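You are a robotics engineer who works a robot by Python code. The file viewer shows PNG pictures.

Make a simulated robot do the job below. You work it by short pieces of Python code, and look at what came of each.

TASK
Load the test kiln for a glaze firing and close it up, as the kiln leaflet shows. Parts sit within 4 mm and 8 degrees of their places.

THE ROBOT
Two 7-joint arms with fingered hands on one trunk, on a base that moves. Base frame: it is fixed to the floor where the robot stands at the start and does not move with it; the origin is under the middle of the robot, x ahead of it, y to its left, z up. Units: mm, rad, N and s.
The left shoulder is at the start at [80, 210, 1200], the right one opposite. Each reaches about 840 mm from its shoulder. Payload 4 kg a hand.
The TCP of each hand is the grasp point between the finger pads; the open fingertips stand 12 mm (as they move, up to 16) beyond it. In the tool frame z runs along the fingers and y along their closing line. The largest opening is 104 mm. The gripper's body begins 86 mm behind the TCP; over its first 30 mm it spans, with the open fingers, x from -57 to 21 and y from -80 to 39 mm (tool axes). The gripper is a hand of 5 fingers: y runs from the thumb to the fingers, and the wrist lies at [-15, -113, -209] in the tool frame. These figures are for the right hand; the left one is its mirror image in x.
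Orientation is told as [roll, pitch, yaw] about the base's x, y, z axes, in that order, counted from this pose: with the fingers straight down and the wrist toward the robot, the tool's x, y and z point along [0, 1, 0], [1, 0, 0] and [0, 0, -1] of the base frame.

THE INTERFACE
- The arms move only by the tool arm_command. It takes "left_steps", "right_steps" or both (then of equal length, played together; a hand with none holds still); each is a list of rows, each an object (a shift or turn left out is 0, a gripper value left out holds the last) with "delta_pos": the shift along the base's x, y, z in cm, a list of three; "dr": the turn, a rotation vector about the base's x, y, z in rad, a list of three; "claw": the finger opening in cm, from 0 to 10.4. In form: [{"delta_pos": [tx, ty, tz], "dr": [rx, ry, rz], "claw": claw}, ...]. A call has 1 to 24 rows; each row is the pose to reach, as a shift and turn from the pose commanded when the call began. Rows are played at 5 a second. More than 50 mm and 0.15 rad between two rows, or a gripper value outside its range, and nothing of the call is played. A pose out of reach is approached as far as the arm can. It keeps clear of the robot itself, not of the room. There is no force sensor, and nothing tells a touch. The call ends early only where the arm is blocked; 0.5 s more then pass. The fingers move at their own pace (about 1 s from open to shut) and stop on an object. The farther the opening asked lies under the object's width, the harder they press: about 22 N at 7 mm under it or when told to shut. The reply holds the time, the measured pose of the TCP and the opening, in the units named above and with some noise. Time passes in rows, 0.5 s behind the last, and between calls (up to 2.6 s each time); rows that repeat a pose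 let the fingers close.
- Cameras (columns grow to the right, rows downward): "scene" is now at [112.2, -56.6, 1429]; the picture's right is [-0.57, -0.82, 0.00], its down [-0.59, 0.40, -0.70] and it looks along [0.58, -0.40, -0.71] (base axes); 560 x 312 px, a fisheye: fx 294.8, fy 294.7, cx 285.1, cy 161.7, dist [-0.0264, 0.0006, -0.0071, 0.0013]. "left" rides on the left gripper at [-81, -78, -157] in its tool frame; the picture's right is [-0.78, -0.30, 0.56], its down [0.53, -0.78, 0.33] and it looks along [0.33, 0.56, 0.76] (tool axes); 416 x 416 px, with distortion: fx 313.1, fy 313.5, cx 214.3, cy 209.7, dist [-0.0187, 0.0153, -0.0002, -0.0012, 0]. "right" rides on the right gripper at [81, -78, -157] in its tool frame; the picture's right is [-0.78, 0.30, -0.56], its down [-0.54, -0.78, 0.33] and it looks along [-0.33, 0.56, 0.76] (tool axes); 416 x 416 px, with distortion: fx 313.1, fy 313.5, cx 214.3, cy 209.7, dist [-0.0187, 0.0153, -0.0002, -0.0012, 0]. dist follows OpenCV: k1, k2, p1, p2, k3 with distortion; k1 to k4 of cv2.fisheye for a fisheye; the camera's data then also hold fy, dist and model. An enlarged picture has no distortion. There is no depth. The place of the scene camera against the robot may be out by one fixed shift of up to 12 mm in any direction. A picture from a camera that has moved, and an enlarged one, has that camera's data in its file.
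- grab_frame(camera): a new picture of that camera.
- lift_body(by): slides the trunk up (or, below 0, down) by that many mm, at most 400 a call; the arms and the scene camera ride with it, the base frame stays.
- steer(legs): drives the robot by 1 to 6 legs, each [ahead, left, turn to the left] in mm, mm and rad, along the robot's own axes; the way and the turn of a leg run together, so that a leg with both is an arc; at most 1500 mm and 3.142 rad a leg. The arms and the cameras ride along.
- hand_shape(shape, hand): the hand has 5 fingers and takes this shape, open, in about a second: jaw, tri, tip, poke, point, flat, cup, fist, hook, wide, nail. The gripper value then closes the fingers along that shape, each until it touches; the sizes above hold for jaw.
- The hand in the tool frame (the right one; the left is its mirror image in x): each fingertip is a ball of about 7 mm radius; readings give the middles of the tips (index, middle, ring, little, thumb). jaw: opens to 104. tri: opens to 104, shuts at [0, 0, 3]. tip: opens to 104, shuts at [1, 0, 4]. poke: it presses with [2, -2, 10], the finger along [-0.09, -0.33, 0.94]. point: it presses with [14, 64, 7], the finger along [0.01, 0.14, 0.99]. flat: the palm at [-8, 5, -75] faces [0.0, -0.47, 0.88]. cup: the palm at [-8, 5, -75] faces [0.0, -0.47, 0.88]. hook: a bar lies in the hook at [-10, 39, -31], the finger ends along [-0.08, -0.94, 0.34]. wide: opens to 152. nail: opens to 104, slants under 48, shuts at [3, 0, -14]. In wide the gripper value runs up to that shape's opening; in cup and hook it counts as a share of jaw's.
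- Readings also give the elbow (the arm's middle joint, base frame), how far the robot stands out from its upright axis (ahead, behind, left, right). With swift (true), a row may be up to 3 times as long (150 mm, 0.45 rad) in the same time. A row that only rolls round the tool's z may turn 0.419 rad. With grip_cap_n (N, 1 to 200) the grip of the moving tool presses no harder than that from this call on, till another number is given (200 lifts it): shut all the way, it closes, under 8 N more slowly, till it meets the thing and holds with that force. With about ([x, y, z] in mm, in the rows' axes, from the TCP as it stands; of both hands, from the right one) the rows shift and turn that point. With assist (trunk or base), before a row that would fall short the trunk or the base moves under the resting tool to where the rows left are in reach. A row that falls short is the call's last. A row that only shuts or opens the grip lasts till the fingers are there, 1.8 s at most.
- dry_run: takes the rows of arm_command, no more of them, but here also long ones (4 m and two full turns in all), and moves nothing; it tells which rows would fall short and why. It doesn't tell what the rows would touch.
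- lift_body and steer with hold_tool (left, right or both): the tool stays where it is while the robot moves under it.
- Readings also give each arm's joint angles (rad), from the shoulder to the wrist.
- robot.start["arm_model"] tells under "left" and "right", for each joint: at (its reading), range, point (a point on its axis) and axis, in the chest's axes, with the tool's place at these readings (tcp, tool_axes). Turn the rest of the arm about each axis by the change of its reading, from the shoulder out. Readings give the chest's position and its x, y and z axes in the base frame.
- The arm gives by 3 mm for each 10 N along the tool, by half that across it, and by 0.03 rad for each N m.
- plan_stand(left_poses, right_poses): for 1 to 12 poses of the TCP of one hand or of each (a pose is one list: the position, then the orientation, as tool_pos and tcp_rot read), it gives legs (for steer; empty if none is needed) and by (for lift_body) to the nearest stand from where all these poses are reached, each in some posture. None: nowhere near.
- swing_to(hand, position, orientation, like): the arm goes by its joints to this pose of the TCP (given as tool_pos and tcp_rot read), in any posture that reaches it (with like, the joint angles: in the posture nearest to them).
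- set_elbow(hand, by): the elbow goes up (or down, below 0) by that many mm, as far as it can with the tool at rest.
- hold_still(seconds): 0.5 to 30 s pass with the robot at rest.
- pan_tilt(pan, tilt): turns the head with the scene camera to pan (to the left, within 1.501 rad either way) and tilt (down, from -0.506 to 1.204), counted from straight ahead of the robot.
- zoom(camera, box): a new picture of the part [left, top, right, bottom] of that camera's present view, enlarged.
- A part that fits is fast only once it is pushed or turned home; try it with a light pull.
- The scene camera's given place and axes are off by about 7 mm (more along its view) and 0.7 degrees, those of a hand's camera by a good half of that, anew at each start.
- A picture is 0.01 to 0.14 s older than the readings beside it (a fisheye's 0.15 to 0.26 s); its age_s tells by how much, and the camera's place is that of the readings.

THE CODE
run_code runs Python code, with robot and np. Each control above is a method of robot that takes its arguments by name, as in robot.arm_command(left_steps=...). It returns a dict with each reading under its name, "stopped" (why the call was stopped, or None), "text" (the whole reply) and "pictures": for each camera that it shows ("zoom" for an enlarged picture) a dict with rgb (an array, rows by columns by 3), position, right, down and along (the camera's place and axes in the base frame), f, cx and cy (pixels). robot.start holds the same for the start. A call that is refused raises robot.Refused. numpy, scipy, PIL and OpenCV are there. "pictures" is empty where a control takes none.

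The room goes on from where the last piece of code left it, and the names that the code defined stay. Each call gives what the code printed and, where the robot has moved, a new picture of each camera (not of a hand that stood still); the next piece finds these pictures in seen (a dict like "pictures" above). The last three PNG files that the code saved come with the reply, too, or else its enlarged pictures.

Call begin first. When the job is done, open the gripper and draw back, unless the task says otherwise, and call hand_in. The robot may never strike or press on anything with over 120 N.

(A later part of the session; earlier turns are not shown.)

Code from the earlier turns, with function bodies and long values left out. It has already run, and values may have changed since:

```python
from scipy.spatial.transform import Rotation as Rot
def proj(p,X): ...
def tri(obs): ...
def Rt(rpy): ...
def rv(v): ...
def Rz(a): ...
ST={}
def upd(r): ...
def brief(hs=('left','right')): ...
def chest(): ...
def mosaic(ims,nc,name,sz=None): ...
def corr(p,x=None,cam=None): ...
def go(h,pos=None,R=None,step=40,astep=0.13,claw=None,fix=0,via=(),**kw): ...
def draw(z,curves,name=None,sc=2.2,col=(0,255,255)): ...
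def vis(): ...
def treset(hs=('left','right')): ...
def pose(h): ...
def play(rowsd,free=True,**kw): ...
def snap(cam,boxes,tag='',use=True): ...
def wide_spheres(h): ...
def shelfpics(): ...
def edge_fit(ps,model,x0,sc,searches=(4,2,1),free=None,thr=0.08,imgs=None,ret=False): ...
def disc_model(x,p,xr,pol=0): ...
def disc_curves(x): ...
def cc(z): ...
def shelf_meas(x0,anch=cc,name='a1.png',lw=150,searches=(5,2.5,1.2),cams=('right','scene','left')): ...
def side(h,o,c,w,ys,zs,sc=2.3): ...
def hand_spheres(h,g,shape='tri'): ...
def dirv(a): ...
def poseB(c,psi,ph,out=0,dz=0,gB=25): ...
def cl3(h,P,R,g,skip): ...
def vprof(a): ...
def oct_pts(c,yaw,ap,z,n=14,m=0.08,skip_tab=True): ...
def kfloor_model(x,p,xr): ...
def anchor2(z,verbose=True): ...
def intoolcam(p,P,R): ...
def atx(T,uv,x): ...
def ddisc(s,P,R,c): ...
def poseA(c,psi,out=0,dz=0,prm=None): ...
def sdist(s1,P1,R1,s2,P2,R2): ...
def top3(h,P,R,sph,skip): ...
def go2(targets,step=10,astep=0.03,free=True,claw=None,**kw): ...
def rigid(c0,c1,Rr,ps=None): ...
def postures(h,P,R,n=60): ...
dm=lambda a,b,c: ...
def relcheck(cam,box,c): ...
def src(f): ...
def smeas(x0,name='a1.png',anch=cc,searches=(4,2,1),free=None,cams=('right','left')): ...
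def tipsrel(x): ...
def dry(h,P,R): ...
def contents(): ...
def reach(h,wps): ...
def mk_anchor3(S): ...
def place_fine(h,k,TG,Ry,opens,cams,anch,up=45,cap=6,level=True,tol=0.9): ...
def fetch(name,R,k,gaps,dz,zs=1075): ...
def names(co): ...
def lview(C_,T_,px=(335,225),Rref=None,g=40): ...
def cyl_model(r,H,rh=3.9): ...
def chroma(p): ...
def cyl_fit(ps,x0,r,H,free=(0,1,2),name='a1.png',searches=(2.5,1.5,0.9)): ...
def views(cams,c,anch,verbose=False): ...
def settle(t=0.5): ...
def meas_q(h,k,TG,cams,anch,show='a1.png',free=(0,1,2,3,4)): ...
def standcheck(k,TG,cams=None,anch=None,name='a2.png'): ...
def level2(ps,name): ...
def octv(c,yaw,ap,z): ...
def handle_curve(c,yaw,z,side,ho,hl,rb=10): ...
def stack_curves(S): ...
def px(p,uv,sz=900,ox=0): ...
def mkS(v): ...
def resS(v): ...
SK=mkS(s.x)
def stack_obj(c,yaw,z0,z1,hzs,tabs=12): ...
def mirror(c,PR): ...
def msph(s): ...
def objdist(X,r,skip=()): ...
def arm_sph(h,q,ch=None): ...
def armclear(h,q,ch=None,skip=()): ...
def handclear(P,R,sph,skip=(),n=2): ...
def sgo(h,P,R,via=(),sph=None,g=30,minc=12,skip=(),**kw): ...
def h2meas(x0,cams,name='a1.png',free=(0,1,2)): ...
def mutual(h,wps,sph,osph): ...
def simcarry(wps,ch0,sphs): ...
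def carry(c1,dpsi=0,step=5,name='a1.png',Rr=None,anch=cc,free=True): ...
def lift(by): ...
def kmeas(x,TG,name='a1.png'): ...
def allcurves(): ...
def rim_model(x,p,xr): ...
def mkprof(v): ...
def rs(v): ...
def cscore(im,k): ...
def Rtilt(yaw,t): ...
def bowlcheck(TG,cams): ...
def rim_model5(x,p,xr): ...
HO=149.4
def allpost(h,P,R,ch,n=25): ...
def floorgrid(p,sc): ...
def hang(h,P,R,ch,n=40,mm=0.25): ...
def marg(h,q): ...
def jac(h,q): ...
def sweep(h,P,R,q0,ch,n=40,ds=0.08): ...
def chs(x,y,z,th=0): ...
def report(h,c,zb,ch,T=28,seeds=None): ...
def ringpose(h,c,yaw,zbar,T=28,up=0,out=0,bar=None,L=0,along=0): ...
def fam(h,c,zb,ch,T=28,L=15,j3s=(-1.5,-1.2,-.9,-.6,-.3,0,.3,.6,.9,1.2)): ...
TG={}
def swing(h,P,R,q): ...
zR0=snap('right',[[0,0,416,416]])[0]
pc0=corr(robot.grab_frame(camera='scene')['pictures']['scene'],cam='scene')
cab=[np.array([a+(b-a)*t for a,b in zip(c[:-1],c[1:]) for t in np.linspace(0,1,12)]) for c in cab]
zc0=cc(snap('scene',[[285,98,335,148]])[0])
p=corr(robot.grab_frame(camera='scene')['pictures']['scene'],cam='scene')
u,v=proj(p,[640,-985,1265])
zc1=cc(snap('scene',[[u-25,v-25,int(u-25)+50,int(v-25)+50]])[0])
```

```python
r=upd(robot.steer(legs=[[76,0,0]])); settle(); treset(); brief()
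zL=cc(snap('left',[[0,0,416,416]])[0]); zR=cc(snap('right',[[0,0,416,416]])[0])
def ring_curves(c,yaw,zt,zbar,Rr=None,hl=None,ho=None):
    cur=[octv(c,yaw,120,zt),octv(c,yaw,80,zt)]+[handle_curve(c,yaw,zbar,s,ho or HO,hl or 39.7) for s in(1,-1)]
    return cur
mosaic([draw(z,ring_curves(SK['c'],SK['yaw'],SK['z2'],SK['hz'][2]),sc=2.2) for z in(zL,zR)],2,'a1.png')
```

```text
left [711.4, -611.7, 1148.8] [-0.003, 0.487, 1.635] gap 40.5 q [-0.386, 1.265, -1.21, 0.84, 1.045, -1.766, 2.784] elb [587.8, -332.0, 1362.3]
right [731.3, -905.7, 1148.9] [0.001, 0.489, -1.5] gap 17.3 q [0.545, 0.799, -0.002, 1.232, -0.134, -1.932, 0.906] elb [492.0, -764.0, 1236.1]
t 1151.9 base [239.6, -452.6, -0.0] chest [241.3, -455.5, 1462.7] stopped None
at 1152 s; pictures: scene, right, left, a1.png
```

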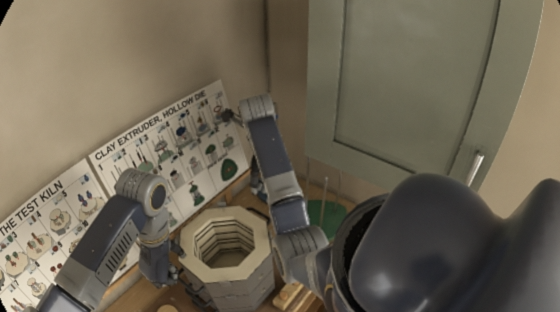

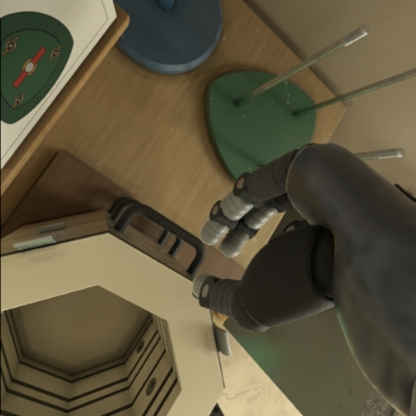

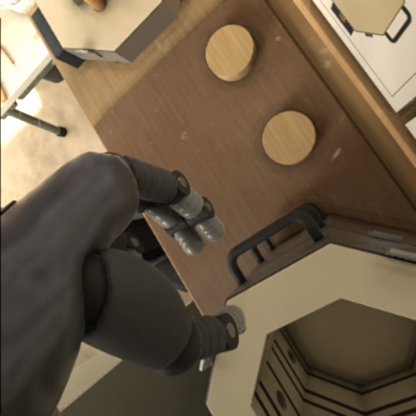

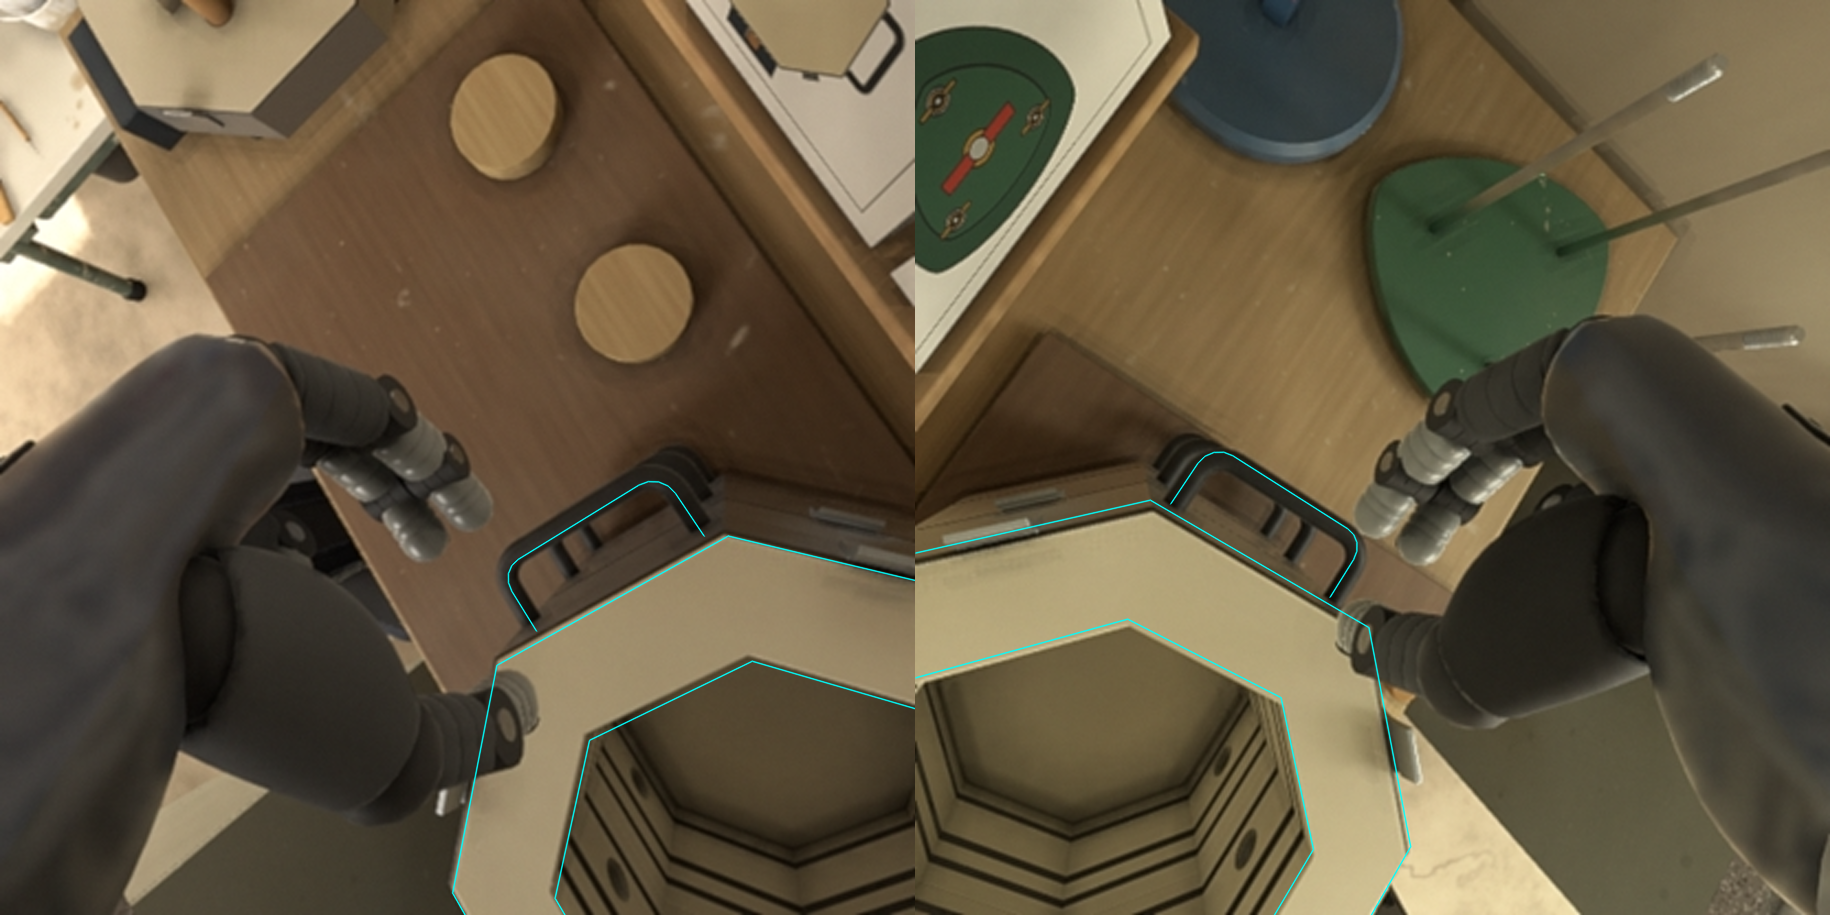

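```python
RG=dict(ao=119.0,ai=80.0,ho=149.4,hz=-28.4,hl=39.7,rb=4.7,H=85.0)
def rframe(x): return np.array(x[:3]),rv([x[4],x[5],0])@Rz(x[3])
def handmask(p,X,grow=3):
    ok=np.ones(len(X),bool); C=p['position']; d=X-C; L=np.linalg.norm(d,axis=1); d=d/L[:,None]
    for h in('left','right'):
        P,R=p['hands'][h][:2]; s=hand_spheres(h,p['hands'][h][2]); S=P+s[:,:3]@R.T; r=s[:,3]
        if p['cam']==h: k=(s[:,2]>-135)&(np.abs(s[:,0])<60); S=S[k]; r=r[k]
        elif p['cam']=='scene': Sa,ra=arm_sph(h,p['hands'][h][3],p['ch']); S=np.r_[S,Sa]; r=np.r_[r,ra]
        t=(S-C)@d.T; dist=np.sqrt(np.maximum(((S-C)**2).sum(1)[:,None]-t**2,0)); ok&=~((dist<r[:,None]+grow)&(t>0)&(t<L+5)).any(0)
    return ok
def shot(cam,box):
    p=cc(snap(cam,[box])[0]); p['hands']={h:(*pose(h),ST[h+'_finger_gap'],np.array(ST[h+'_joint angles'])) for h in('left','right')}; p['ch']=chest(); return p
def ring_local(g,camloc,parts):
    X=[];T=[];O=[];pol=[]
    def add(a,b,c,d): X.append(a);T.append(b);O.append(c);pol.append(np.full(len(a),d))
    if 'o' in parts: a,b,c=oct_pts((0,0),0,g['ao'],0,n=16); add(a,b,c,-1)
    if 'i' in parts: a,b,c=oct_pts((0,0),0,g['ai'],0,n=12,skip_tab=False); add(a,b,-c,0)
    if 'h' in parts:
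        for sd in(1,-1):
            segs=[(np.array([t,sd*g['ho'],g['hz']]),np.array([1.,0,0])) for t in np.linspace(-26,26,12)]+[(np.array([e*g['hl'],sd*t,g['hz']]),np.array([0,1.,0])) for e in(1,-1) for t in np.linspace(127,138,5)]
            A=np.array([s[0] for s in segs]); Tn=np.array([s[1] for s in segs]); n=np.cross(Tn,A-camloc); n/=np.linalg.norm(n,axis=1)[:,None]
            for e in(1,-1): add(A+e*g['rb']*n,Tn,e*n,1)
    return np.concatenate(X),np.concatenate(T),np.concatenate(O),np.concatenate(pol)
GK=['ao','ai','ho','hz','hl','rb']
def mk_ring(parts='oih',g0=None):
    def model(x,p,xr):
        g=dict(g0 or RG); 
        if len(x)>6: g.update(zip(GK,x[6:]))
        c,R=rframe(x); X,T,O,pol=ring_local(g,R.T@(p['position']-c),parts)
        key=(id(model),tuple(xr))
        if p.get('mk',(None,))[0]!=key:
            cr,Rr=rframe(xr); gr=dict(g0 or RG)
            if len(xr)>6: gr.update(zip(GK,xr[6:]))
            cl=Rr.T@(p['position']-cr); Xl=ring_local(gr,cl,parts)[0]; ok=handmask(p,cr+Xl@Rr.T)
            low=Xl[:,2]<-3; Q=Xl+(cl-Xl)*((0-Xl[:,2])/(cl[2]-Xl[:,2]))[:,None]
            ap=np.max([Q@dirv(i*np.pi/4) for i in range(8)],0); ok&=~(low&(ap<124))
            p['mk']=(key,ok)
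        ok=p['mk'][1]
        return (c+X@R.T)[ok],(T@R.T)[ok],(O@R.T)[ok],pol[ok]
    return model
def rcurves(x,g=None,bottom=False):
    g=g or RG; c,R=rframe(x); cur=[octv((0,0),0,g['ao'],0),octv((0,0),0,g['ai'],0)]+[handle_curve((0,0),0,g['hz'],s,g['ho'],g['hl']) for s in(1,-1)]
    if bottom: cur.append(octv((0,0),0,120,-g['H']))
    return [c+k@R.T for k in cur]
BX={'left':[[200,190,416,406]],'right':[[0,190,226,416]]}
pL=shot('left',[196,196,416,416]); pR=shot('right',[0,180,236,416])
x0=np.r_[SK['c'],SK['z2'],SK['yaw'],0,0]; SCR=[2,2,2,.015,.015,.015]
np.set_printoptions(precision=3,suppress=True,linewidth=160)
res={}
for nm,p in(('L',pL),('R',pR)):
    x,info=edge_fit([p],mk_ring('oi'),np.r_[x0,[RG[k] for k in GK]],SCR+[1]*6,(5,2.5,1.2),free=[0,1,2,3,6]); print(nm,x,info); res[nm]=x
mosaic([draw(p,rcurves(res[n][:6]),sc=2.2) for n,p in(('L',pL),('R',pR))],2,'a1.png')
```

```text
L [ 729.993 -758.249 1071.118    0.063    0.       0.     118.778   80.     149.4    -28.4     39.7      4.7  ] (56, 57, [57])
R [ 727.854 -756.977 1064.761    0.062    0.       0.     119.817   80.     149.4    -28.4     39.7      4.7  ] (57, 59, [59])
at 1152 s; pictures: a1.png
```

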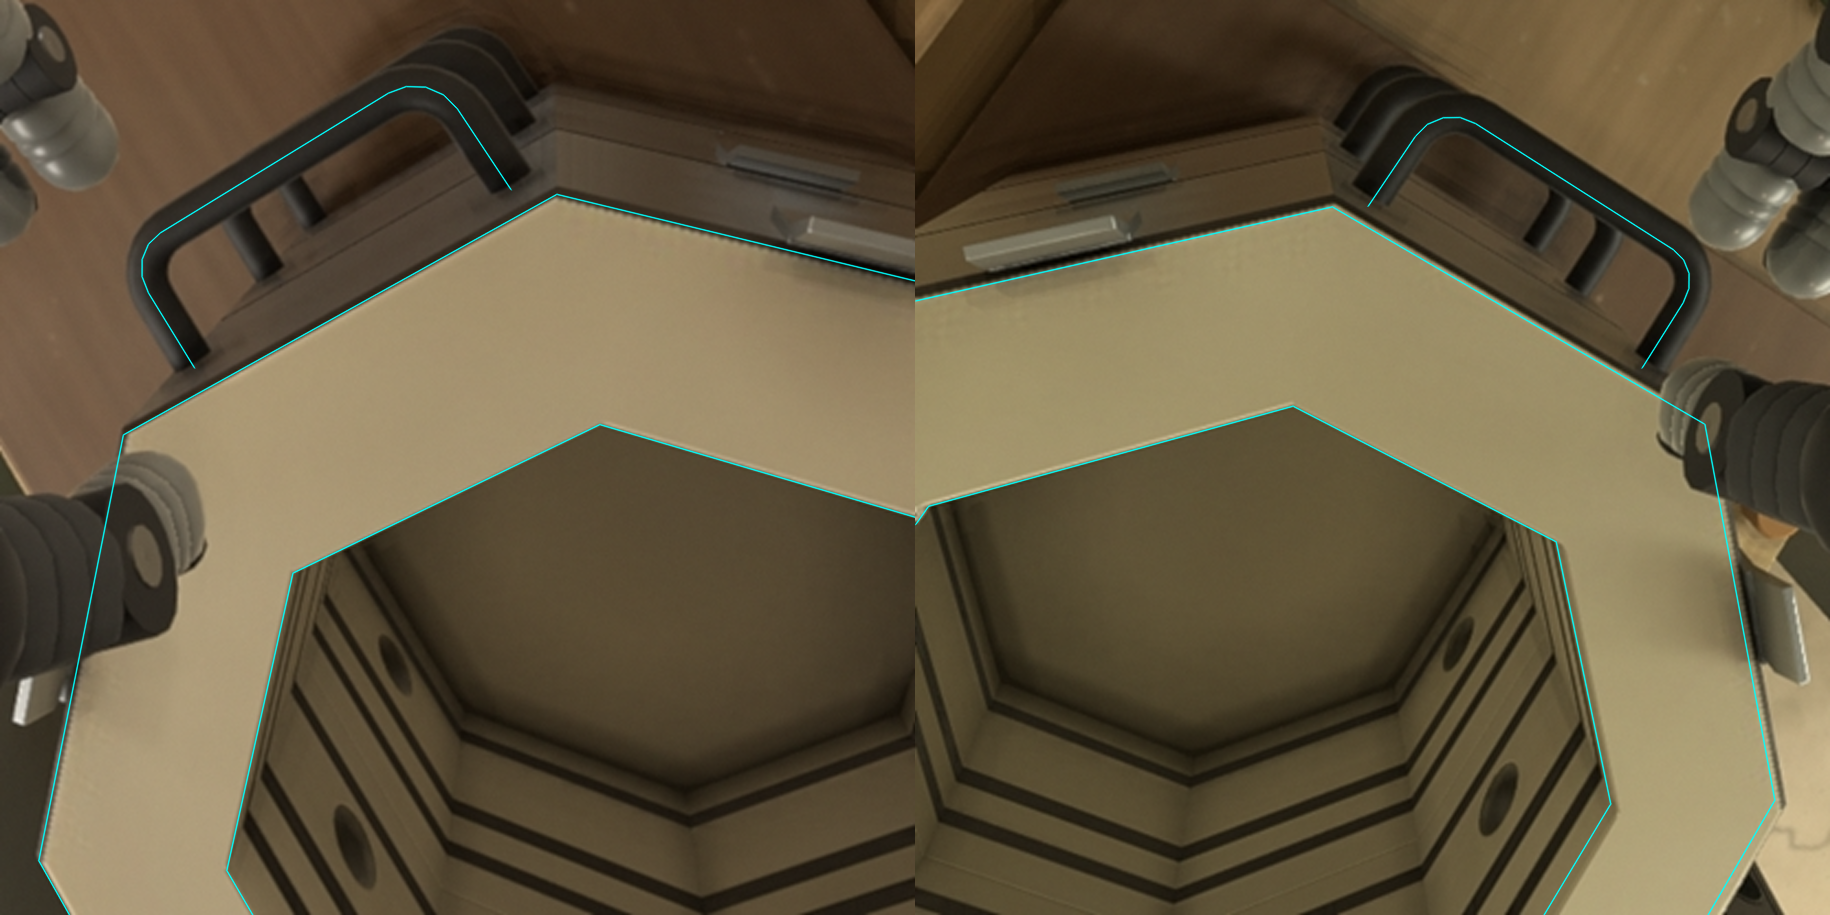

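```python
def ring_local(g,camloc,parts):
    X=[];T=[];O=[];pol=[]
    def add(a,b,c,d): X.append(a);T.append(b);O.append(c);pol.append(np.full(len(a),d))
    if 'o' in parts: a,b,c=oct_pts((0,0),0,g['ao'],0,n=28); add(a,b,c,-1)
    if 'i' in parts: a,b,c=oct_pts((0,0),0,g['ai'],0,n=20,skip_tab=False); add(a,b,-c,-1)
    if 'h' in parts:
        for sd in(1,-1):
            segs=[(np.array([t,sd*g['ho'],g['hz']]),np.array([1.,0,0])) for t in np.linspace(-26,26,16)]+[(np.array([e*g['hl'],sd*t,g['hz']]),np.array([0,1.,0])) for e in(1,-1) for t in np.linspace(127,138,7)]
            A=np.array([s[0] for s in segs]); Tn=np.array([s[1] for s in segs]); n=np.cross(Tn,A-camloc); n/=np.linalg.norm(n,axis=1)[:,None]
            for e in(1,-1): add(A+e*g['rb']*n,Tn,e*n,1)
    return np.concatenate(X),np.concatenate(T),np.concatenate(O),np.concatenate(pol)
p0=cc(zR0); p0['hands']={'right':(*zR0['tool'],17,None),'left':(np.array([644,-496,1164.]),TG['left'][1],40,None)}
X0=np.r_[x0,[RG[k] for k in GK]]
for nm,p in(('top',p0),('L',pL),('R',pR)):
    x,info=edge_fit([p],mk_ring('oi'),X0,SCR+[1]*6,(5,2.5,1.2),free=[0,1,3,6,7]); print(nm,x[:8],info); res[nm]=x
    x,info=edge_fit([p],mk_ring('h'),x,SCR+[1]*6,(3,1.5,1.0),free=[8,9,10,11],thr=0.06); print('   handle',x[8:],info)
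```

```text
top [ 730.675 -760.325 1070.902    0.061    0.       0.     117.453   76.665] (160, 180, [180])
   handle [141.568 -14.111  37.722   4.266] (43, 46, [46])
L [ 729.967 -758.416 1070.902    0.064    0.       0.     118.874   80.079] (93, 96, [96])
   handle [149.307 -30.816  40.242   4.655] (48, 58, [58])
R [ 729.829 -760.213 1070.902    0.062    0.       0.     117.149   78.234] (96, 98, [98])
   handle [147.618 -27.726  39.788   4.633] (44, 48, [48])
at 1152 s; pictures: none, as the robot has not moved
```

```python
RG.update(ao=118.8,ai=80.0,ho=149.3,hz=-29.0,hl=40.0,rb=4.65)
play({'left':[{'claw':2.2}]*2,'right':[{'claw':2.2}]*2},grip_cap_n=30)
print(ST['left_fingertips'],ST['right_fingertips'])
def insert_pose(h,c,yaw,zbar,g,tout=135.0,tup=-1.0,T=28):
    """pose with the thumb-tip centre at radius tout, tup above the bar"""
    sd=1 if h=='left' else -1; o=dirv(yaw+sd*np.pi/2); R=Rt((0,0,yaw+sd*np.pi/2))@rv([np.radians(T),0,0])
    return np.r_[c[0],c[1],zbar+tup]+o*tout-R@np.array([0,-g/2-7.3,3.2]),R
cr=np.array([730.0,-759.5]); yr=0.0625
tg={h:insert_pose(h,cr,yr,1042+108,22) for h in('left','right')}
for h in tg: print(h,tg[h][0]-pose(h)[0],reach(h,[tg[h]]))
go2([tg],step=8); brief()
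lift(-60); settle(); treset(); brief()
```

```text
[[-8.2, 17.5, 4.2], [9.9, 18.0, 4.8], [24.5, -7.2, -55.0], [37.2, -9.1, -61.8], [0.2, -17.4, 3.0]] [[8.4, 18.6, 4.1], [-7.6, 18.6, 3.9], [-24.9, -7.0, -56.3], [-36.5, -8.1, -61.2], [-0.1, -18.7, 3.0]]
left [ 8.843  5.38  -5.487] True
right [ 7.534 -7.123 -6.063] True
left [720.3, -606.8, 1143.9] [-0.003, 0.487, 1.635] gap 21.6 q [-0.377, 1.262, -1.211, 0.817, 1.037, -1.751, 2.754] elb [588.9, -329.8, 1365.5]
right [738.4, -911.7, 1142.9] [0.001, 0.491, -1.511] gap 20.7 q [0.55, 0.819, 0.002, 1.175, -0.136, -1.897, 0.911] elb [495.7, -771.1, 1242.3]
t 1154.4 base [239.7, -452.6, -0.0] chest [241.5, -455.5, 1462.7] stopped None
left after lift off [-0.208  0.421  1.036]
right after lift off [-0.542  0.306  0.981]
left [720.5, -606.8, 1084.0] [-0.003, 0.487, 1.635] gap 21.7 q [-0.375, 1.264, -1.215, 0.815, 1.042, -1.749, 2.754] elb [587.9, -331.1, 1304.9]
right [739.6, -911.8, 1083.3] [0.0, 0.491, -1.511] gap 20.7 q [0.552, 0.817, -0.005, 1.173, -0.131, -1.895, 0.916] elb [493.5, -769.5, 1185.1]
t 1156.2 base [239.6, -452.6, -0.0] chest [242.1, -456.6, 1402.7] stopped None
at 1156 s; pictures: scene, right, left
```

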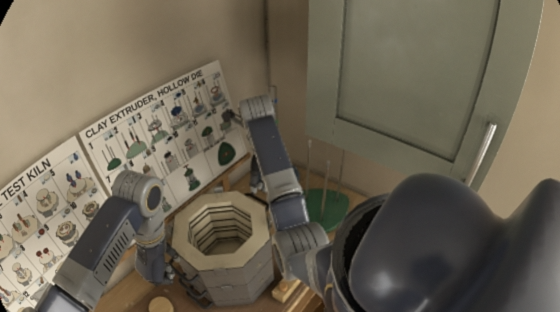

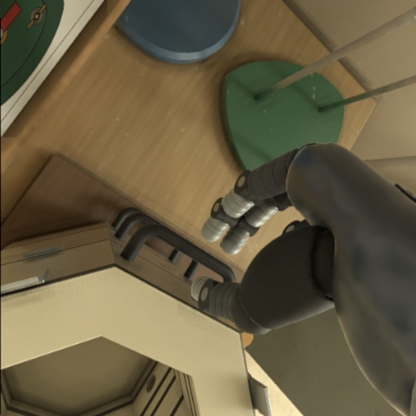

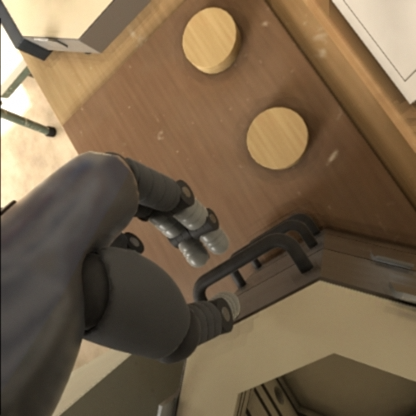

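```python
def meas_ring(x0,free=(0,1,2,3),cams=('left','right'),parts='oih',S=(4,2,1),name='a1.png',verbose=True):
    out={}; ims=[]
    for h in cams:
        p=shot(h,[176,176,416,416] if h=='left' else [0,176,240,416]); x,info=edge_fit([p],mk_ring(parts),x0,SCR,S,free=list(free),thr=0.06); out[h]=(x,p)
        if verbose: print(h,x[:3].round(1),(x[3:]*1000).round(1),info)
        ims.append(draw(p,rcurves(x),sc=2.2))
    if name: mosaic(ims,2,name)
    return out
M=meas_ring(np.r_[cr,1070,yr,0,0])
for h in M:
    x,info=edge_fit([M[h][1]],mk_ring('oih'),np.r_[M[h][0],[RG[k] for k in GK]],SCR+[1]*6,(1.5,1.0),free=[0,1,2,3,8,9,10,11],thr=0.06); print(x,info)
```

```text
left [ 730.  -759.3 1071. ] [60.1  0.   0. ] (89, 104, [104])
right [ 729.5 -758.3 1072. ] [63.5  0.   0. ] (107, 113, [113])
[ 729.779 -759.421 1070.72     0.064    0.       0.     118.8     80.     149.258  -30.87    40.412    4.569] (104, 104, [104])
[ 729.323 -758.231 1071.692    0.059    0.       0.     118.8     80.     149.371  -29.164   40.816    4.699] (111, 113, [113])
at 1156 s; pictures: a1.png
```

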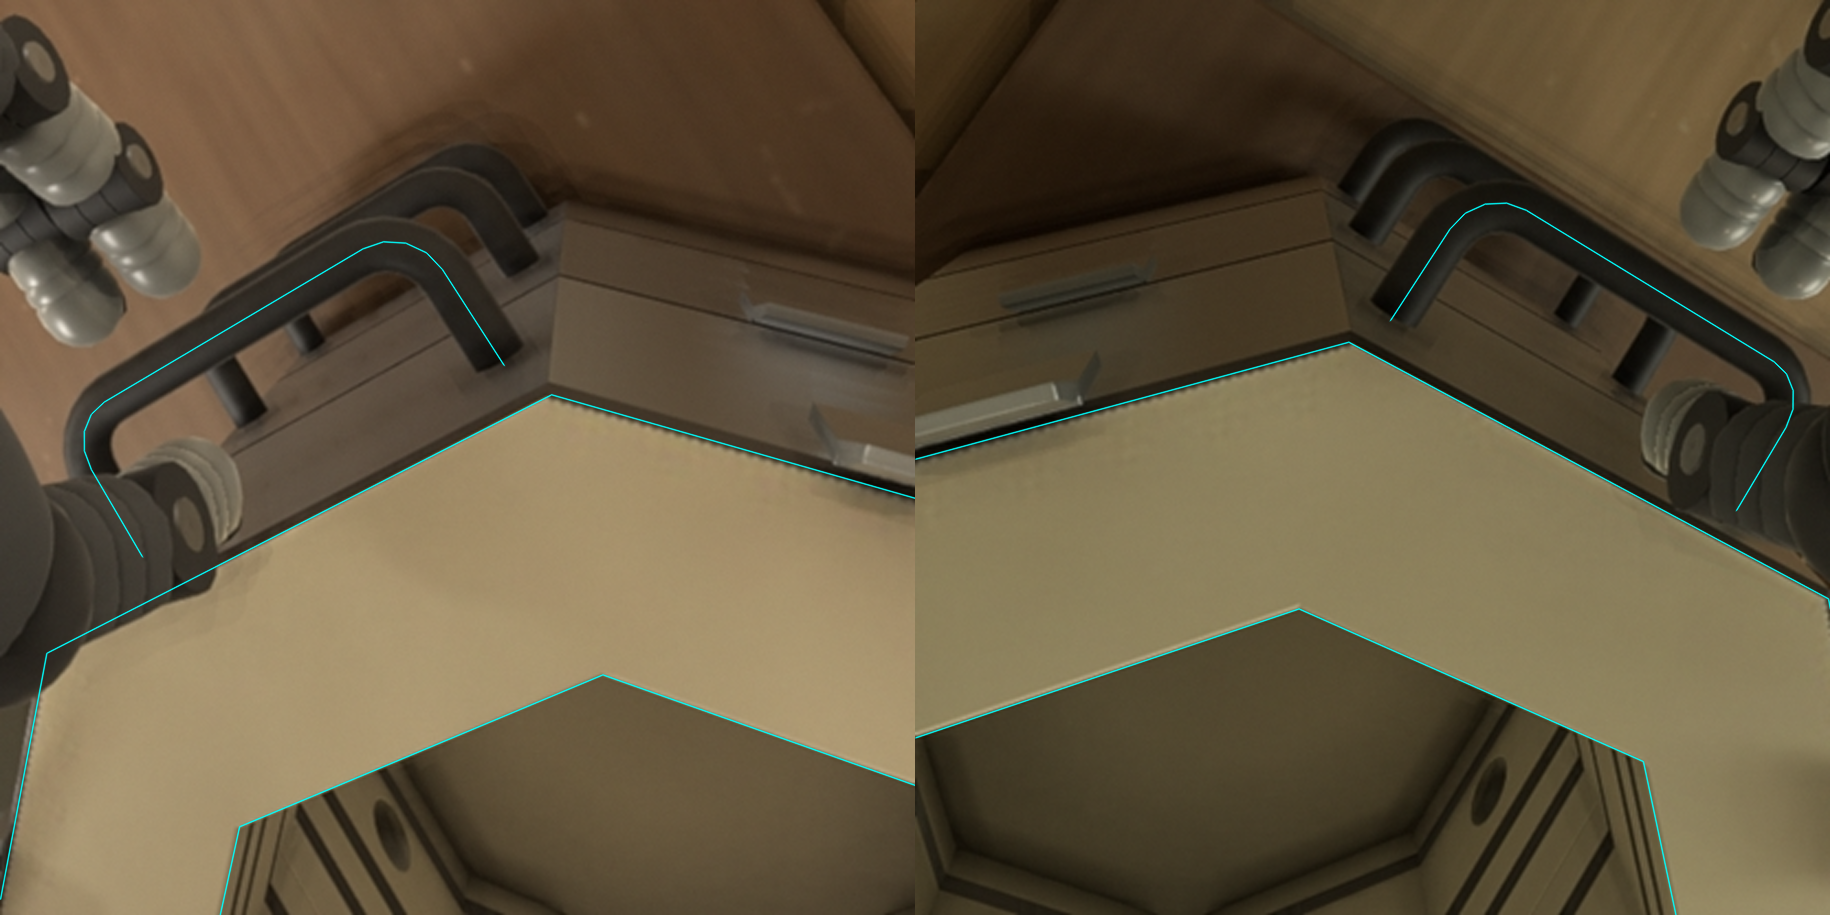

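```python
RG.update(hz=-30.0,hl=40.5)
def tips_in_ring(h,x):
    c,R=rframe(x); P,Rh=pose(h); t=np.array(ST[h+'_fingertips'])[[0,1,4]]; L=(P+t@Rh.T-c)@R; sd=1 if h=='left' else -1
    return np.c_[L[:,0],sd*L[:,1],L[:,2]-RG['hz']].round(1)   # along, radius, height over bar
for h in M: print(h,tips_in_ring(h,M[h][0]).tolist())
xr={h:M[h][0] for h in M}
tg={h:insert_pose(h,xr[h][:2],yr,xr[h][2]-30,21.5,tout=135.5,tup=25) for h in M}
for h in tg: print(h,tg[h][0]-pose(h)[0])
go2([tg],step=5); settle()
M=meas_ring(np.r_[729.7,-758.8,1071,yr,0,0])
for h in M: print(h,tips_in_ring(h,M[h][0]).tolist())
brief()
```

```text
left [[8.2, 165.4, 30.9], [-9.9, 165.4, 30.1], [0.4, 133.8, 49.1]]
right [[8.6, 167.7, 28.5], [-7.4, 167.7, 28.7], [0.2, 135.3, 47.0]]
left [ -0.522   1.09  -23.445]
right [ -0.398   0.215 -21.503]
left [ 730.6 -758.7 1070.6] [65.6  0.   0. ] (93, 94, [94])
right [ 729.4 -758.2 1072.2] [59.9  0.   0. ] (96, 98, [98])
left [[8.1, 166.6, 7.7], [-10.0, 166.9, 7.0], [-0.0, 135.1, 26.0]]
right [[8.6, 168.5, 6.1], [-7.4, 168.6, 6.3], [0.0, 136.1, 24.7]]
left [720.5, -604.3, 1060.7] [0.01, 0.49, 1.63] gap 21.7 q [-0.379, 1.223, -1.218, 0.792, 1.025, -1.705, 2.731] elb [582.9, -327.6, 1293.8]
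right [738.0, -912.6, 1059.5] [0.001, 0.491, -1.511] gap 20.7 q [0.552, 0.784, -0.002, 1.15, -0.131, -1.838, 0.92] elb [484.3, -766.8, 1172.4]
t 1158.2 base [239.6, -452.6, -0.0] chest [241.9, -456.6, 1402.7] stopped None
at 1158 s; pictures: scene, right, left, a1.png
```

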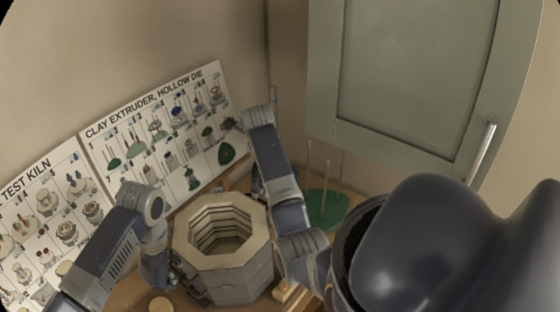

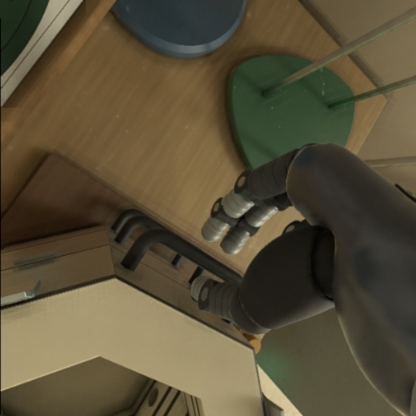

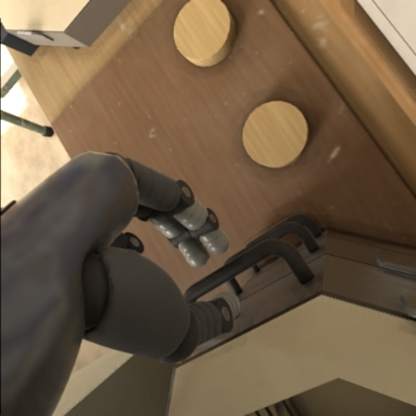

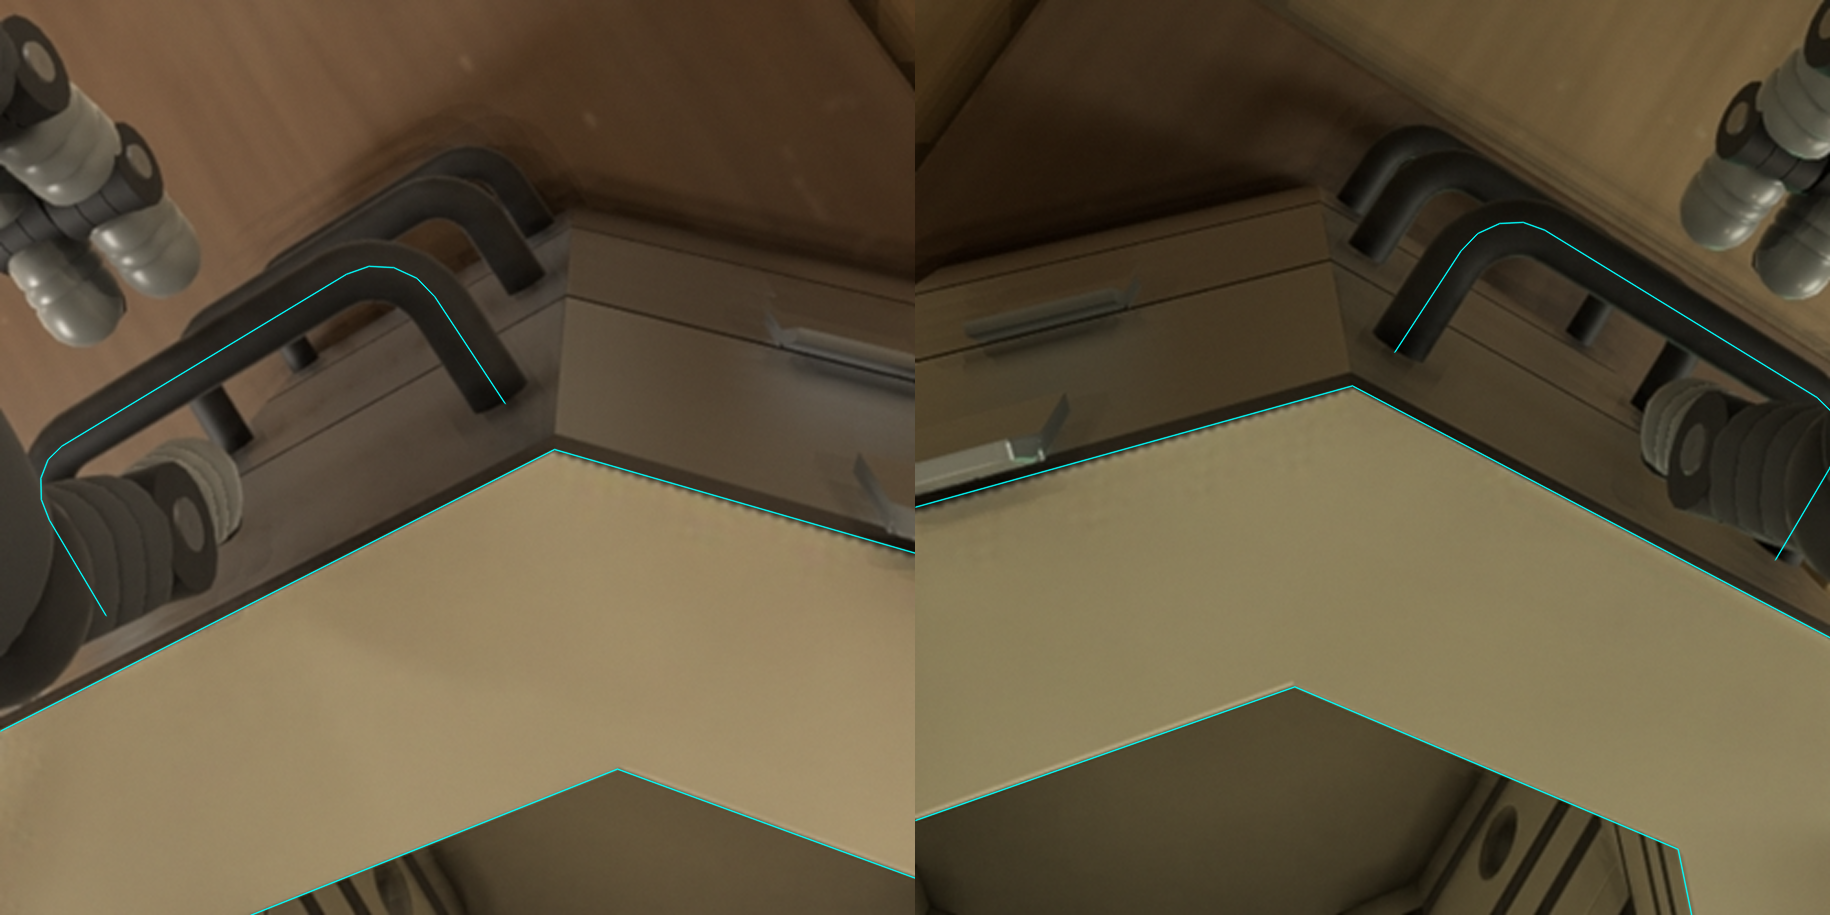

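```python
xr={h:M[h][0] for h in M}
def mv2(tg,claw=None,n=1,**kw):
    rows={}
    for h in tg:
        P0,R0_=pose(h); v=Rot.from_matrix(tg[h][1]@R0_.T).as_rotvec(); d=tg[h][0]-P0
        rows[h]=[dict(delta_pos=list(d*i/n/10),dr=list(v*i/n),**({} if claw is None else {'claw':claw/10})) for i in range(1,n+1)]
    r=play(rows,**kw); assert not r['stopped']
tg={h:insert_pose(h,xr[h][:2],yr,xr[h][2]-30,21.5,tout=135.0,tup=-1) for h in M}
mv2(tg,n=6); settle()
M=meas_ring(np.r_[729.9,-758.6,1071,yr,0,0],name='a2.png')
for h in M: print(h,tips_in_ring(h,M[h][0]).tolist())
xr={h:M[h][0] for h in M}
tg={h:insert_pose(h,xr[h][:2],yr,xr[h][2]-30,14,tout=135.7,tup=-2.5) for h in M}
for h in tg: print(h,tg[h][0]-pose(h)[0], ringpose(h,xr[h][:2],yr,xr[h][2]-30)[0]-tg[h][0])
mv2(tg,claw=14,n=1); settle()
M=meas_ring(np.r_[729.9,-758.6,1071,yr,0,0])
for h in M: print(h,tips_in_ring(h,M[h][0]).tolist())
brief()
```

```text
left [ 728.7 -759.  1070.9] [57.5  0.   0. ] (59, 60, [60])
right [ 730.7 -758.4 1072. ] [55.4  0.   0. ] (83, 83, [83])
left [[9.6, 166.3, -18.9], [-8.5, 166.3, -19.6], [1.8, 134.7, -0.7]]
right [[7.8, 166.5, -19.0], [-8.2, 166.7, -18.8], [-1.1, 134.1, -0.6]]
left [-2.091 -3.022  0.559] [ 0.279 -4.465  0.271]
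right [1.745 2.298 0.279] [-0.279  4.465  0.271]
left [ 728.7 -758.5 1071.2] [59.7  0.   0. ] (58, 59, [59])
right [ 729.6 -760.1 1070.8] [58.5  0.   0. ] (81, 85, [85])
left [[7.8, 158.8, -16.0], [-10.1, 159.8, -16.9], [-0.4, 133.8, -1.5]]
right [[10.4, 157.1, -13.6], [-7.4, 156.2, -13.0], [2.0, 135.7, -1.7]]
left [720.2, -606.9, 1033.9] [-0.004, 0.49, 1.633] gap 10.2 q [-0.408, 1.187, -1.223, 0.737, 0.995, -1.644, 2.728] elb [575.3, -335.7, 1284.5]
right [739.1, -906.1, 1036.0] [0.001, 0.487, -1.506] gap 12.4 q [0.539, 0.745, 0.0, 1.126, -0.133, -1.775, 0.937] elb [480.6, -757.8, 1171.3]
t 1161.4 base [239.6, -452.6, -0.0] chest [240.3, -454.4, 1401.6] stopped None
at 1161 s; pictures: scene, right, left, a2.png, a1.png
```

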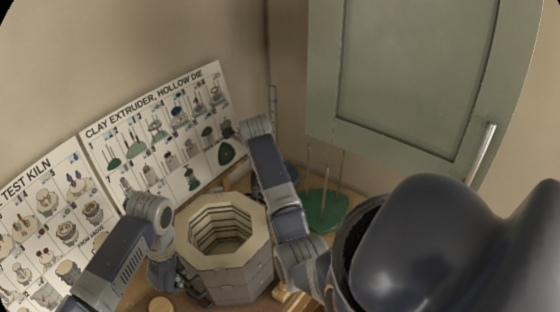

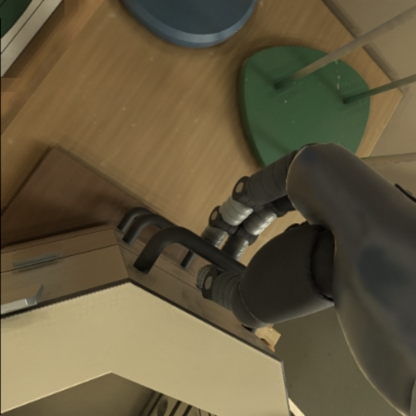

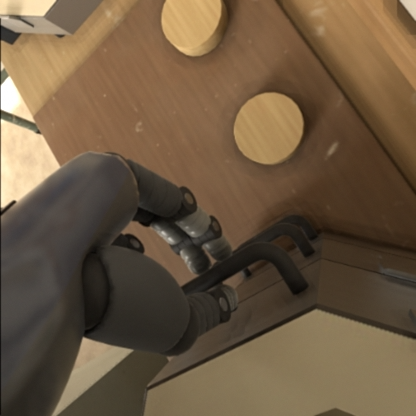

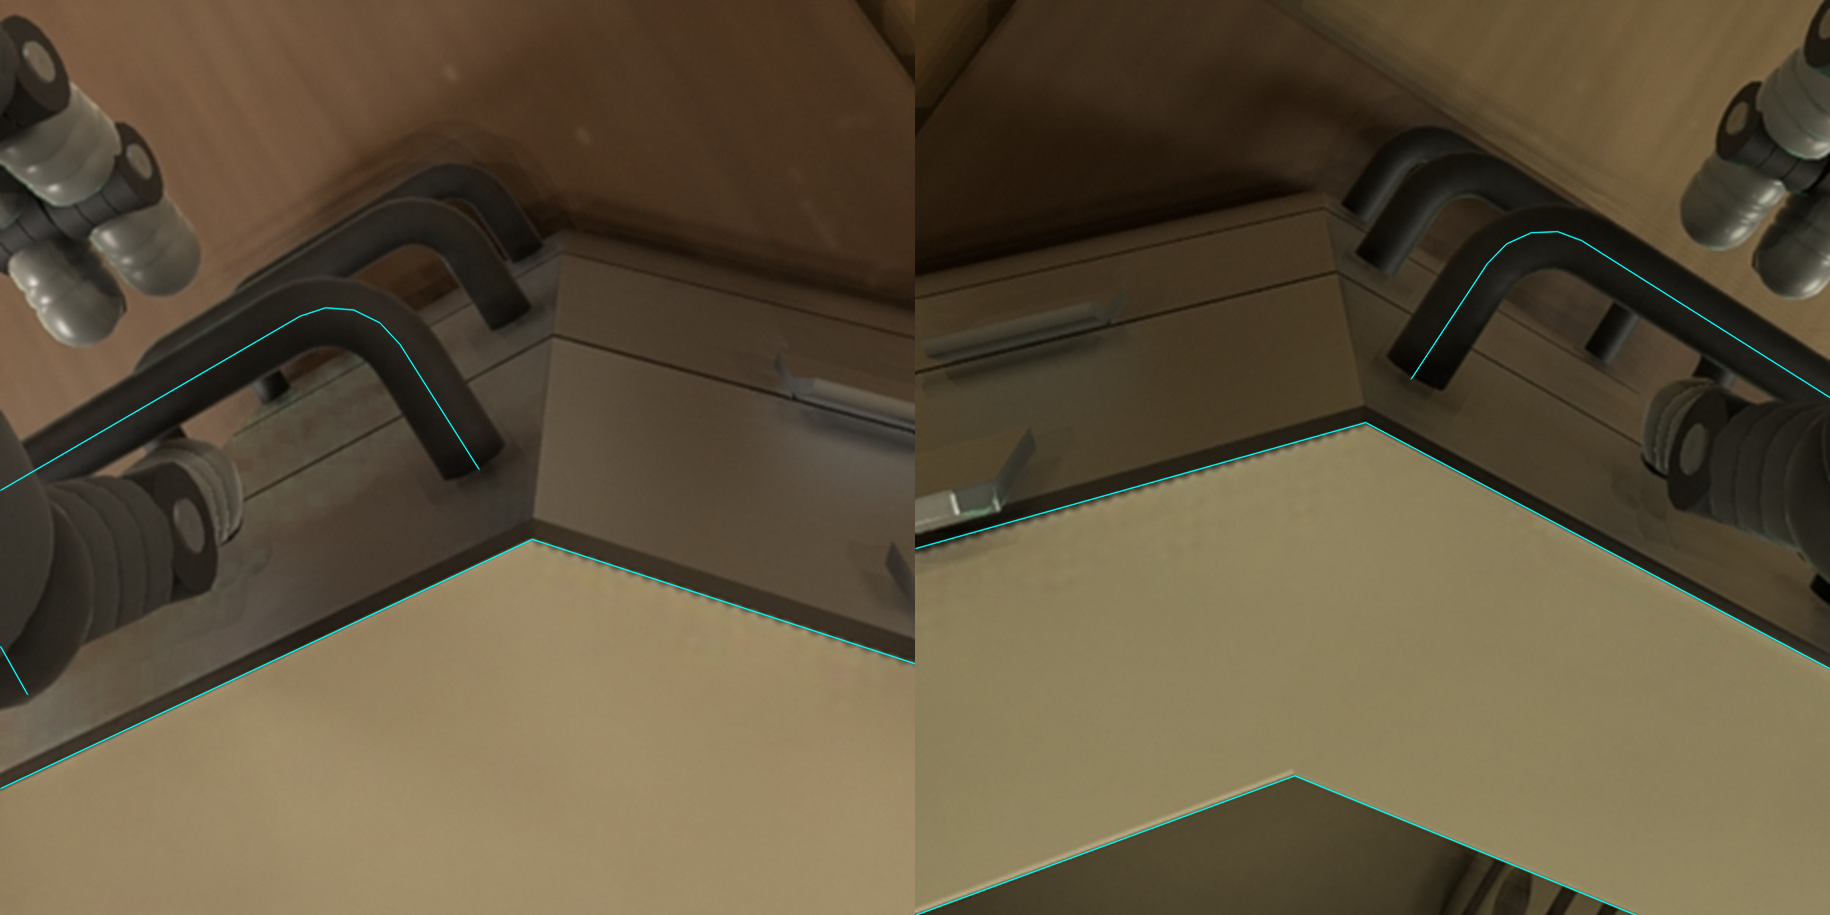

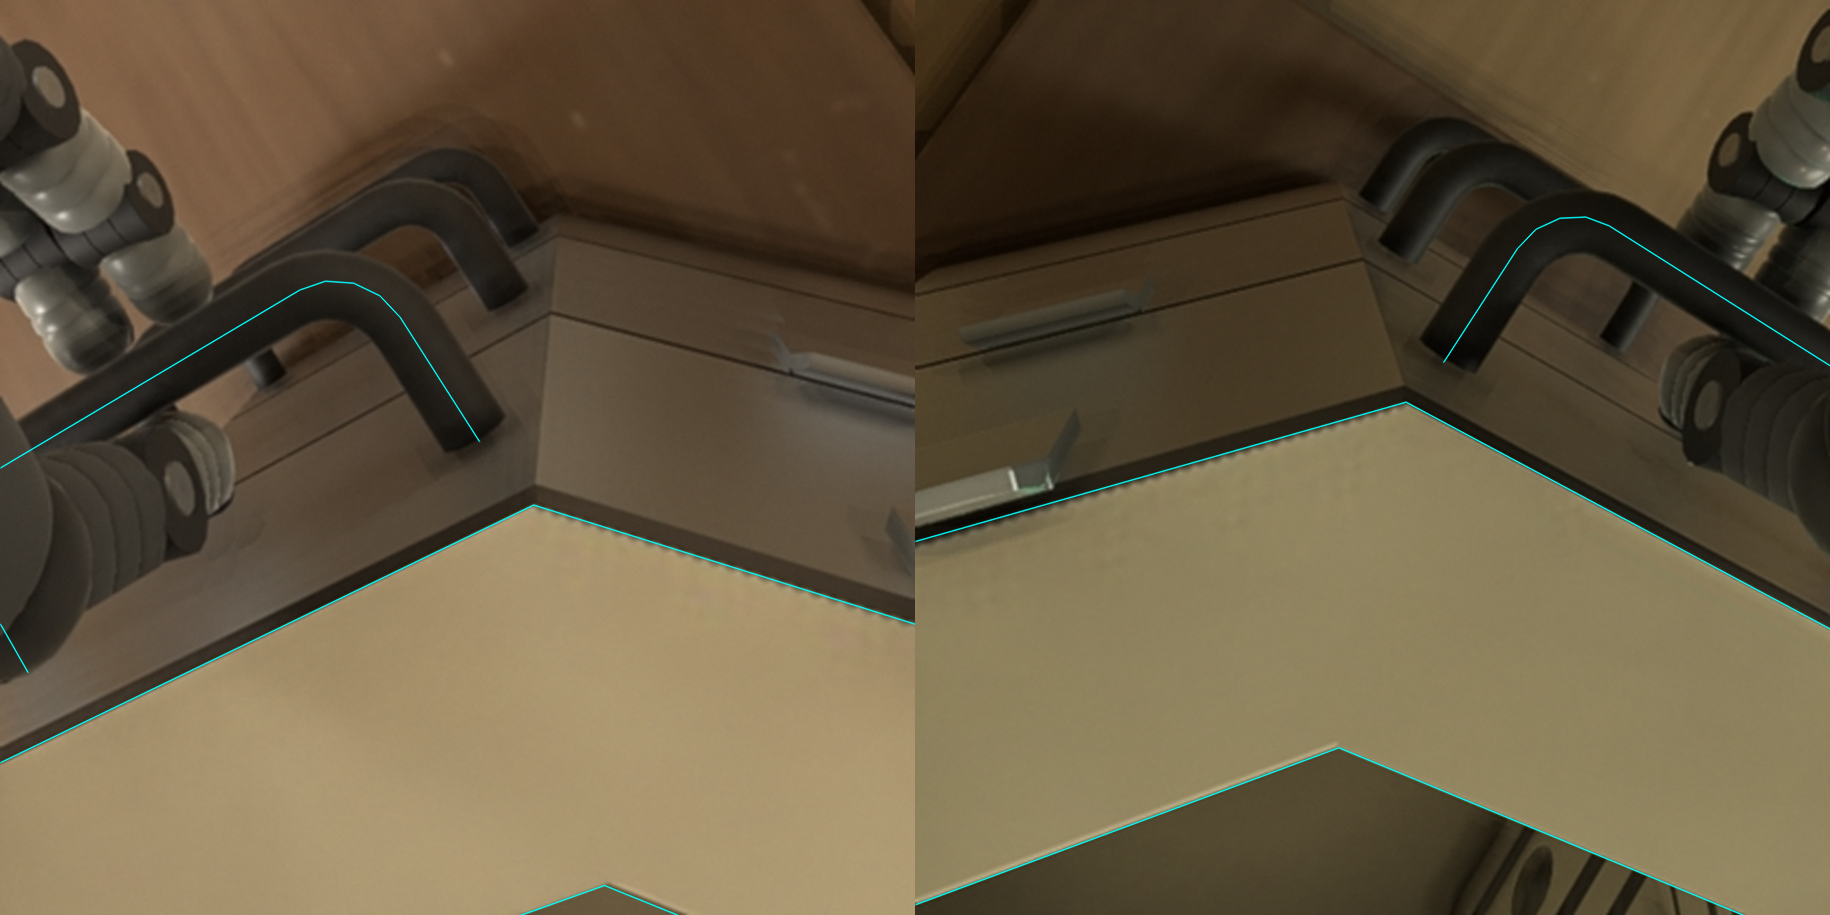

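```python
xr={h:M[h][0] for h in M}
tg={h:ringpose(h,xr[h][:2],yr,xr[h][2]-30,out=0.8) for h in M}
for h in tg: print(h,tg[h][0]-pose(h)[0])
mv2(tg,claw=7,n=1); settle(); print(ST['left_finger_gap'],ST['right_finger_gap'])
for h in M: print(h,tips_in_ring(h,M[h][0]).tolist())
play({'left':[{'claw':0.0}]*3,'right':[{'claw':0.0}]*3},grip_cap_n=30); settle()
M=meas_ring(np.r_[729.9,-758.6,1071,yr,0,0])
for h in M: print(h,tips_in_ring(h,M[h][0]).tolist(),ST[h+'_fingertips'])
brief()
```

```text
left [ 0.277 -3.502  0.809]
right [-1.519  1.551 -0.965]
7.3 6.9
left [[8.5, 154.7, -14.8], [-9.4, 154.7, -15.0], [-0.8, 134.3, -3.3]]
right [[10.2, 152.9, -14.7], [-8.0, 154.4, -15.0], [-0.3, 134.4, -3.0]]
left [ 729.7 -755.7 1072.3] [62.5  0.   0. ] (58, 65, [65])
right [ 729.1 -761.4 1072.9] [60.4  0.   0. ] (77, 79, [79])
left [[6.6, 144.5, -12.0], [-12.8, 143.9, -8.1], [-1.6, 136.8, -6.3]] [[-8.2, 3.2, 3.4], [11.2, 0.8, 0.2], [25.1, -7.3, -63.6], [36.4, -6.7, -69.3], [0.0, -6.3, 2.0]]
right [[9.9, 145.1, -11.9], [-9.2, 145.4, -10.0], [1.4, 139.4, -6.4]] [[8.8, 2.1, 2.8], [-10.3, 1.5, 1.0], [-25.4, -7.7, -64.3], [-36.3, -7.3, -69.9], [0.4, -5.5, 0.7]]
left [718.6, -615.8, 1032.8] [-0.004, 0.495, 1.632] gap 0.3 q [-0.428, 1.19, -1.218, 0.719, 0.997, -1.637, 2.728] elb [576.1, -341.3, 1284.3]
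right [738.2, -902.2, 1032.8] [-0.004, 0.492, -1.508] gap 1.2 q [0.532, 0.733, -0.002, 1.138, -0.131, -1.782, 0.942] elb [479.9, -759.0, 1166.2]
t 1164.6 base [239.6, -452.6, -0.0] chest [243.0, -457.6, 1402.1] stopped None
at 1165 s; pictures: scene, right, left, a1.png
```

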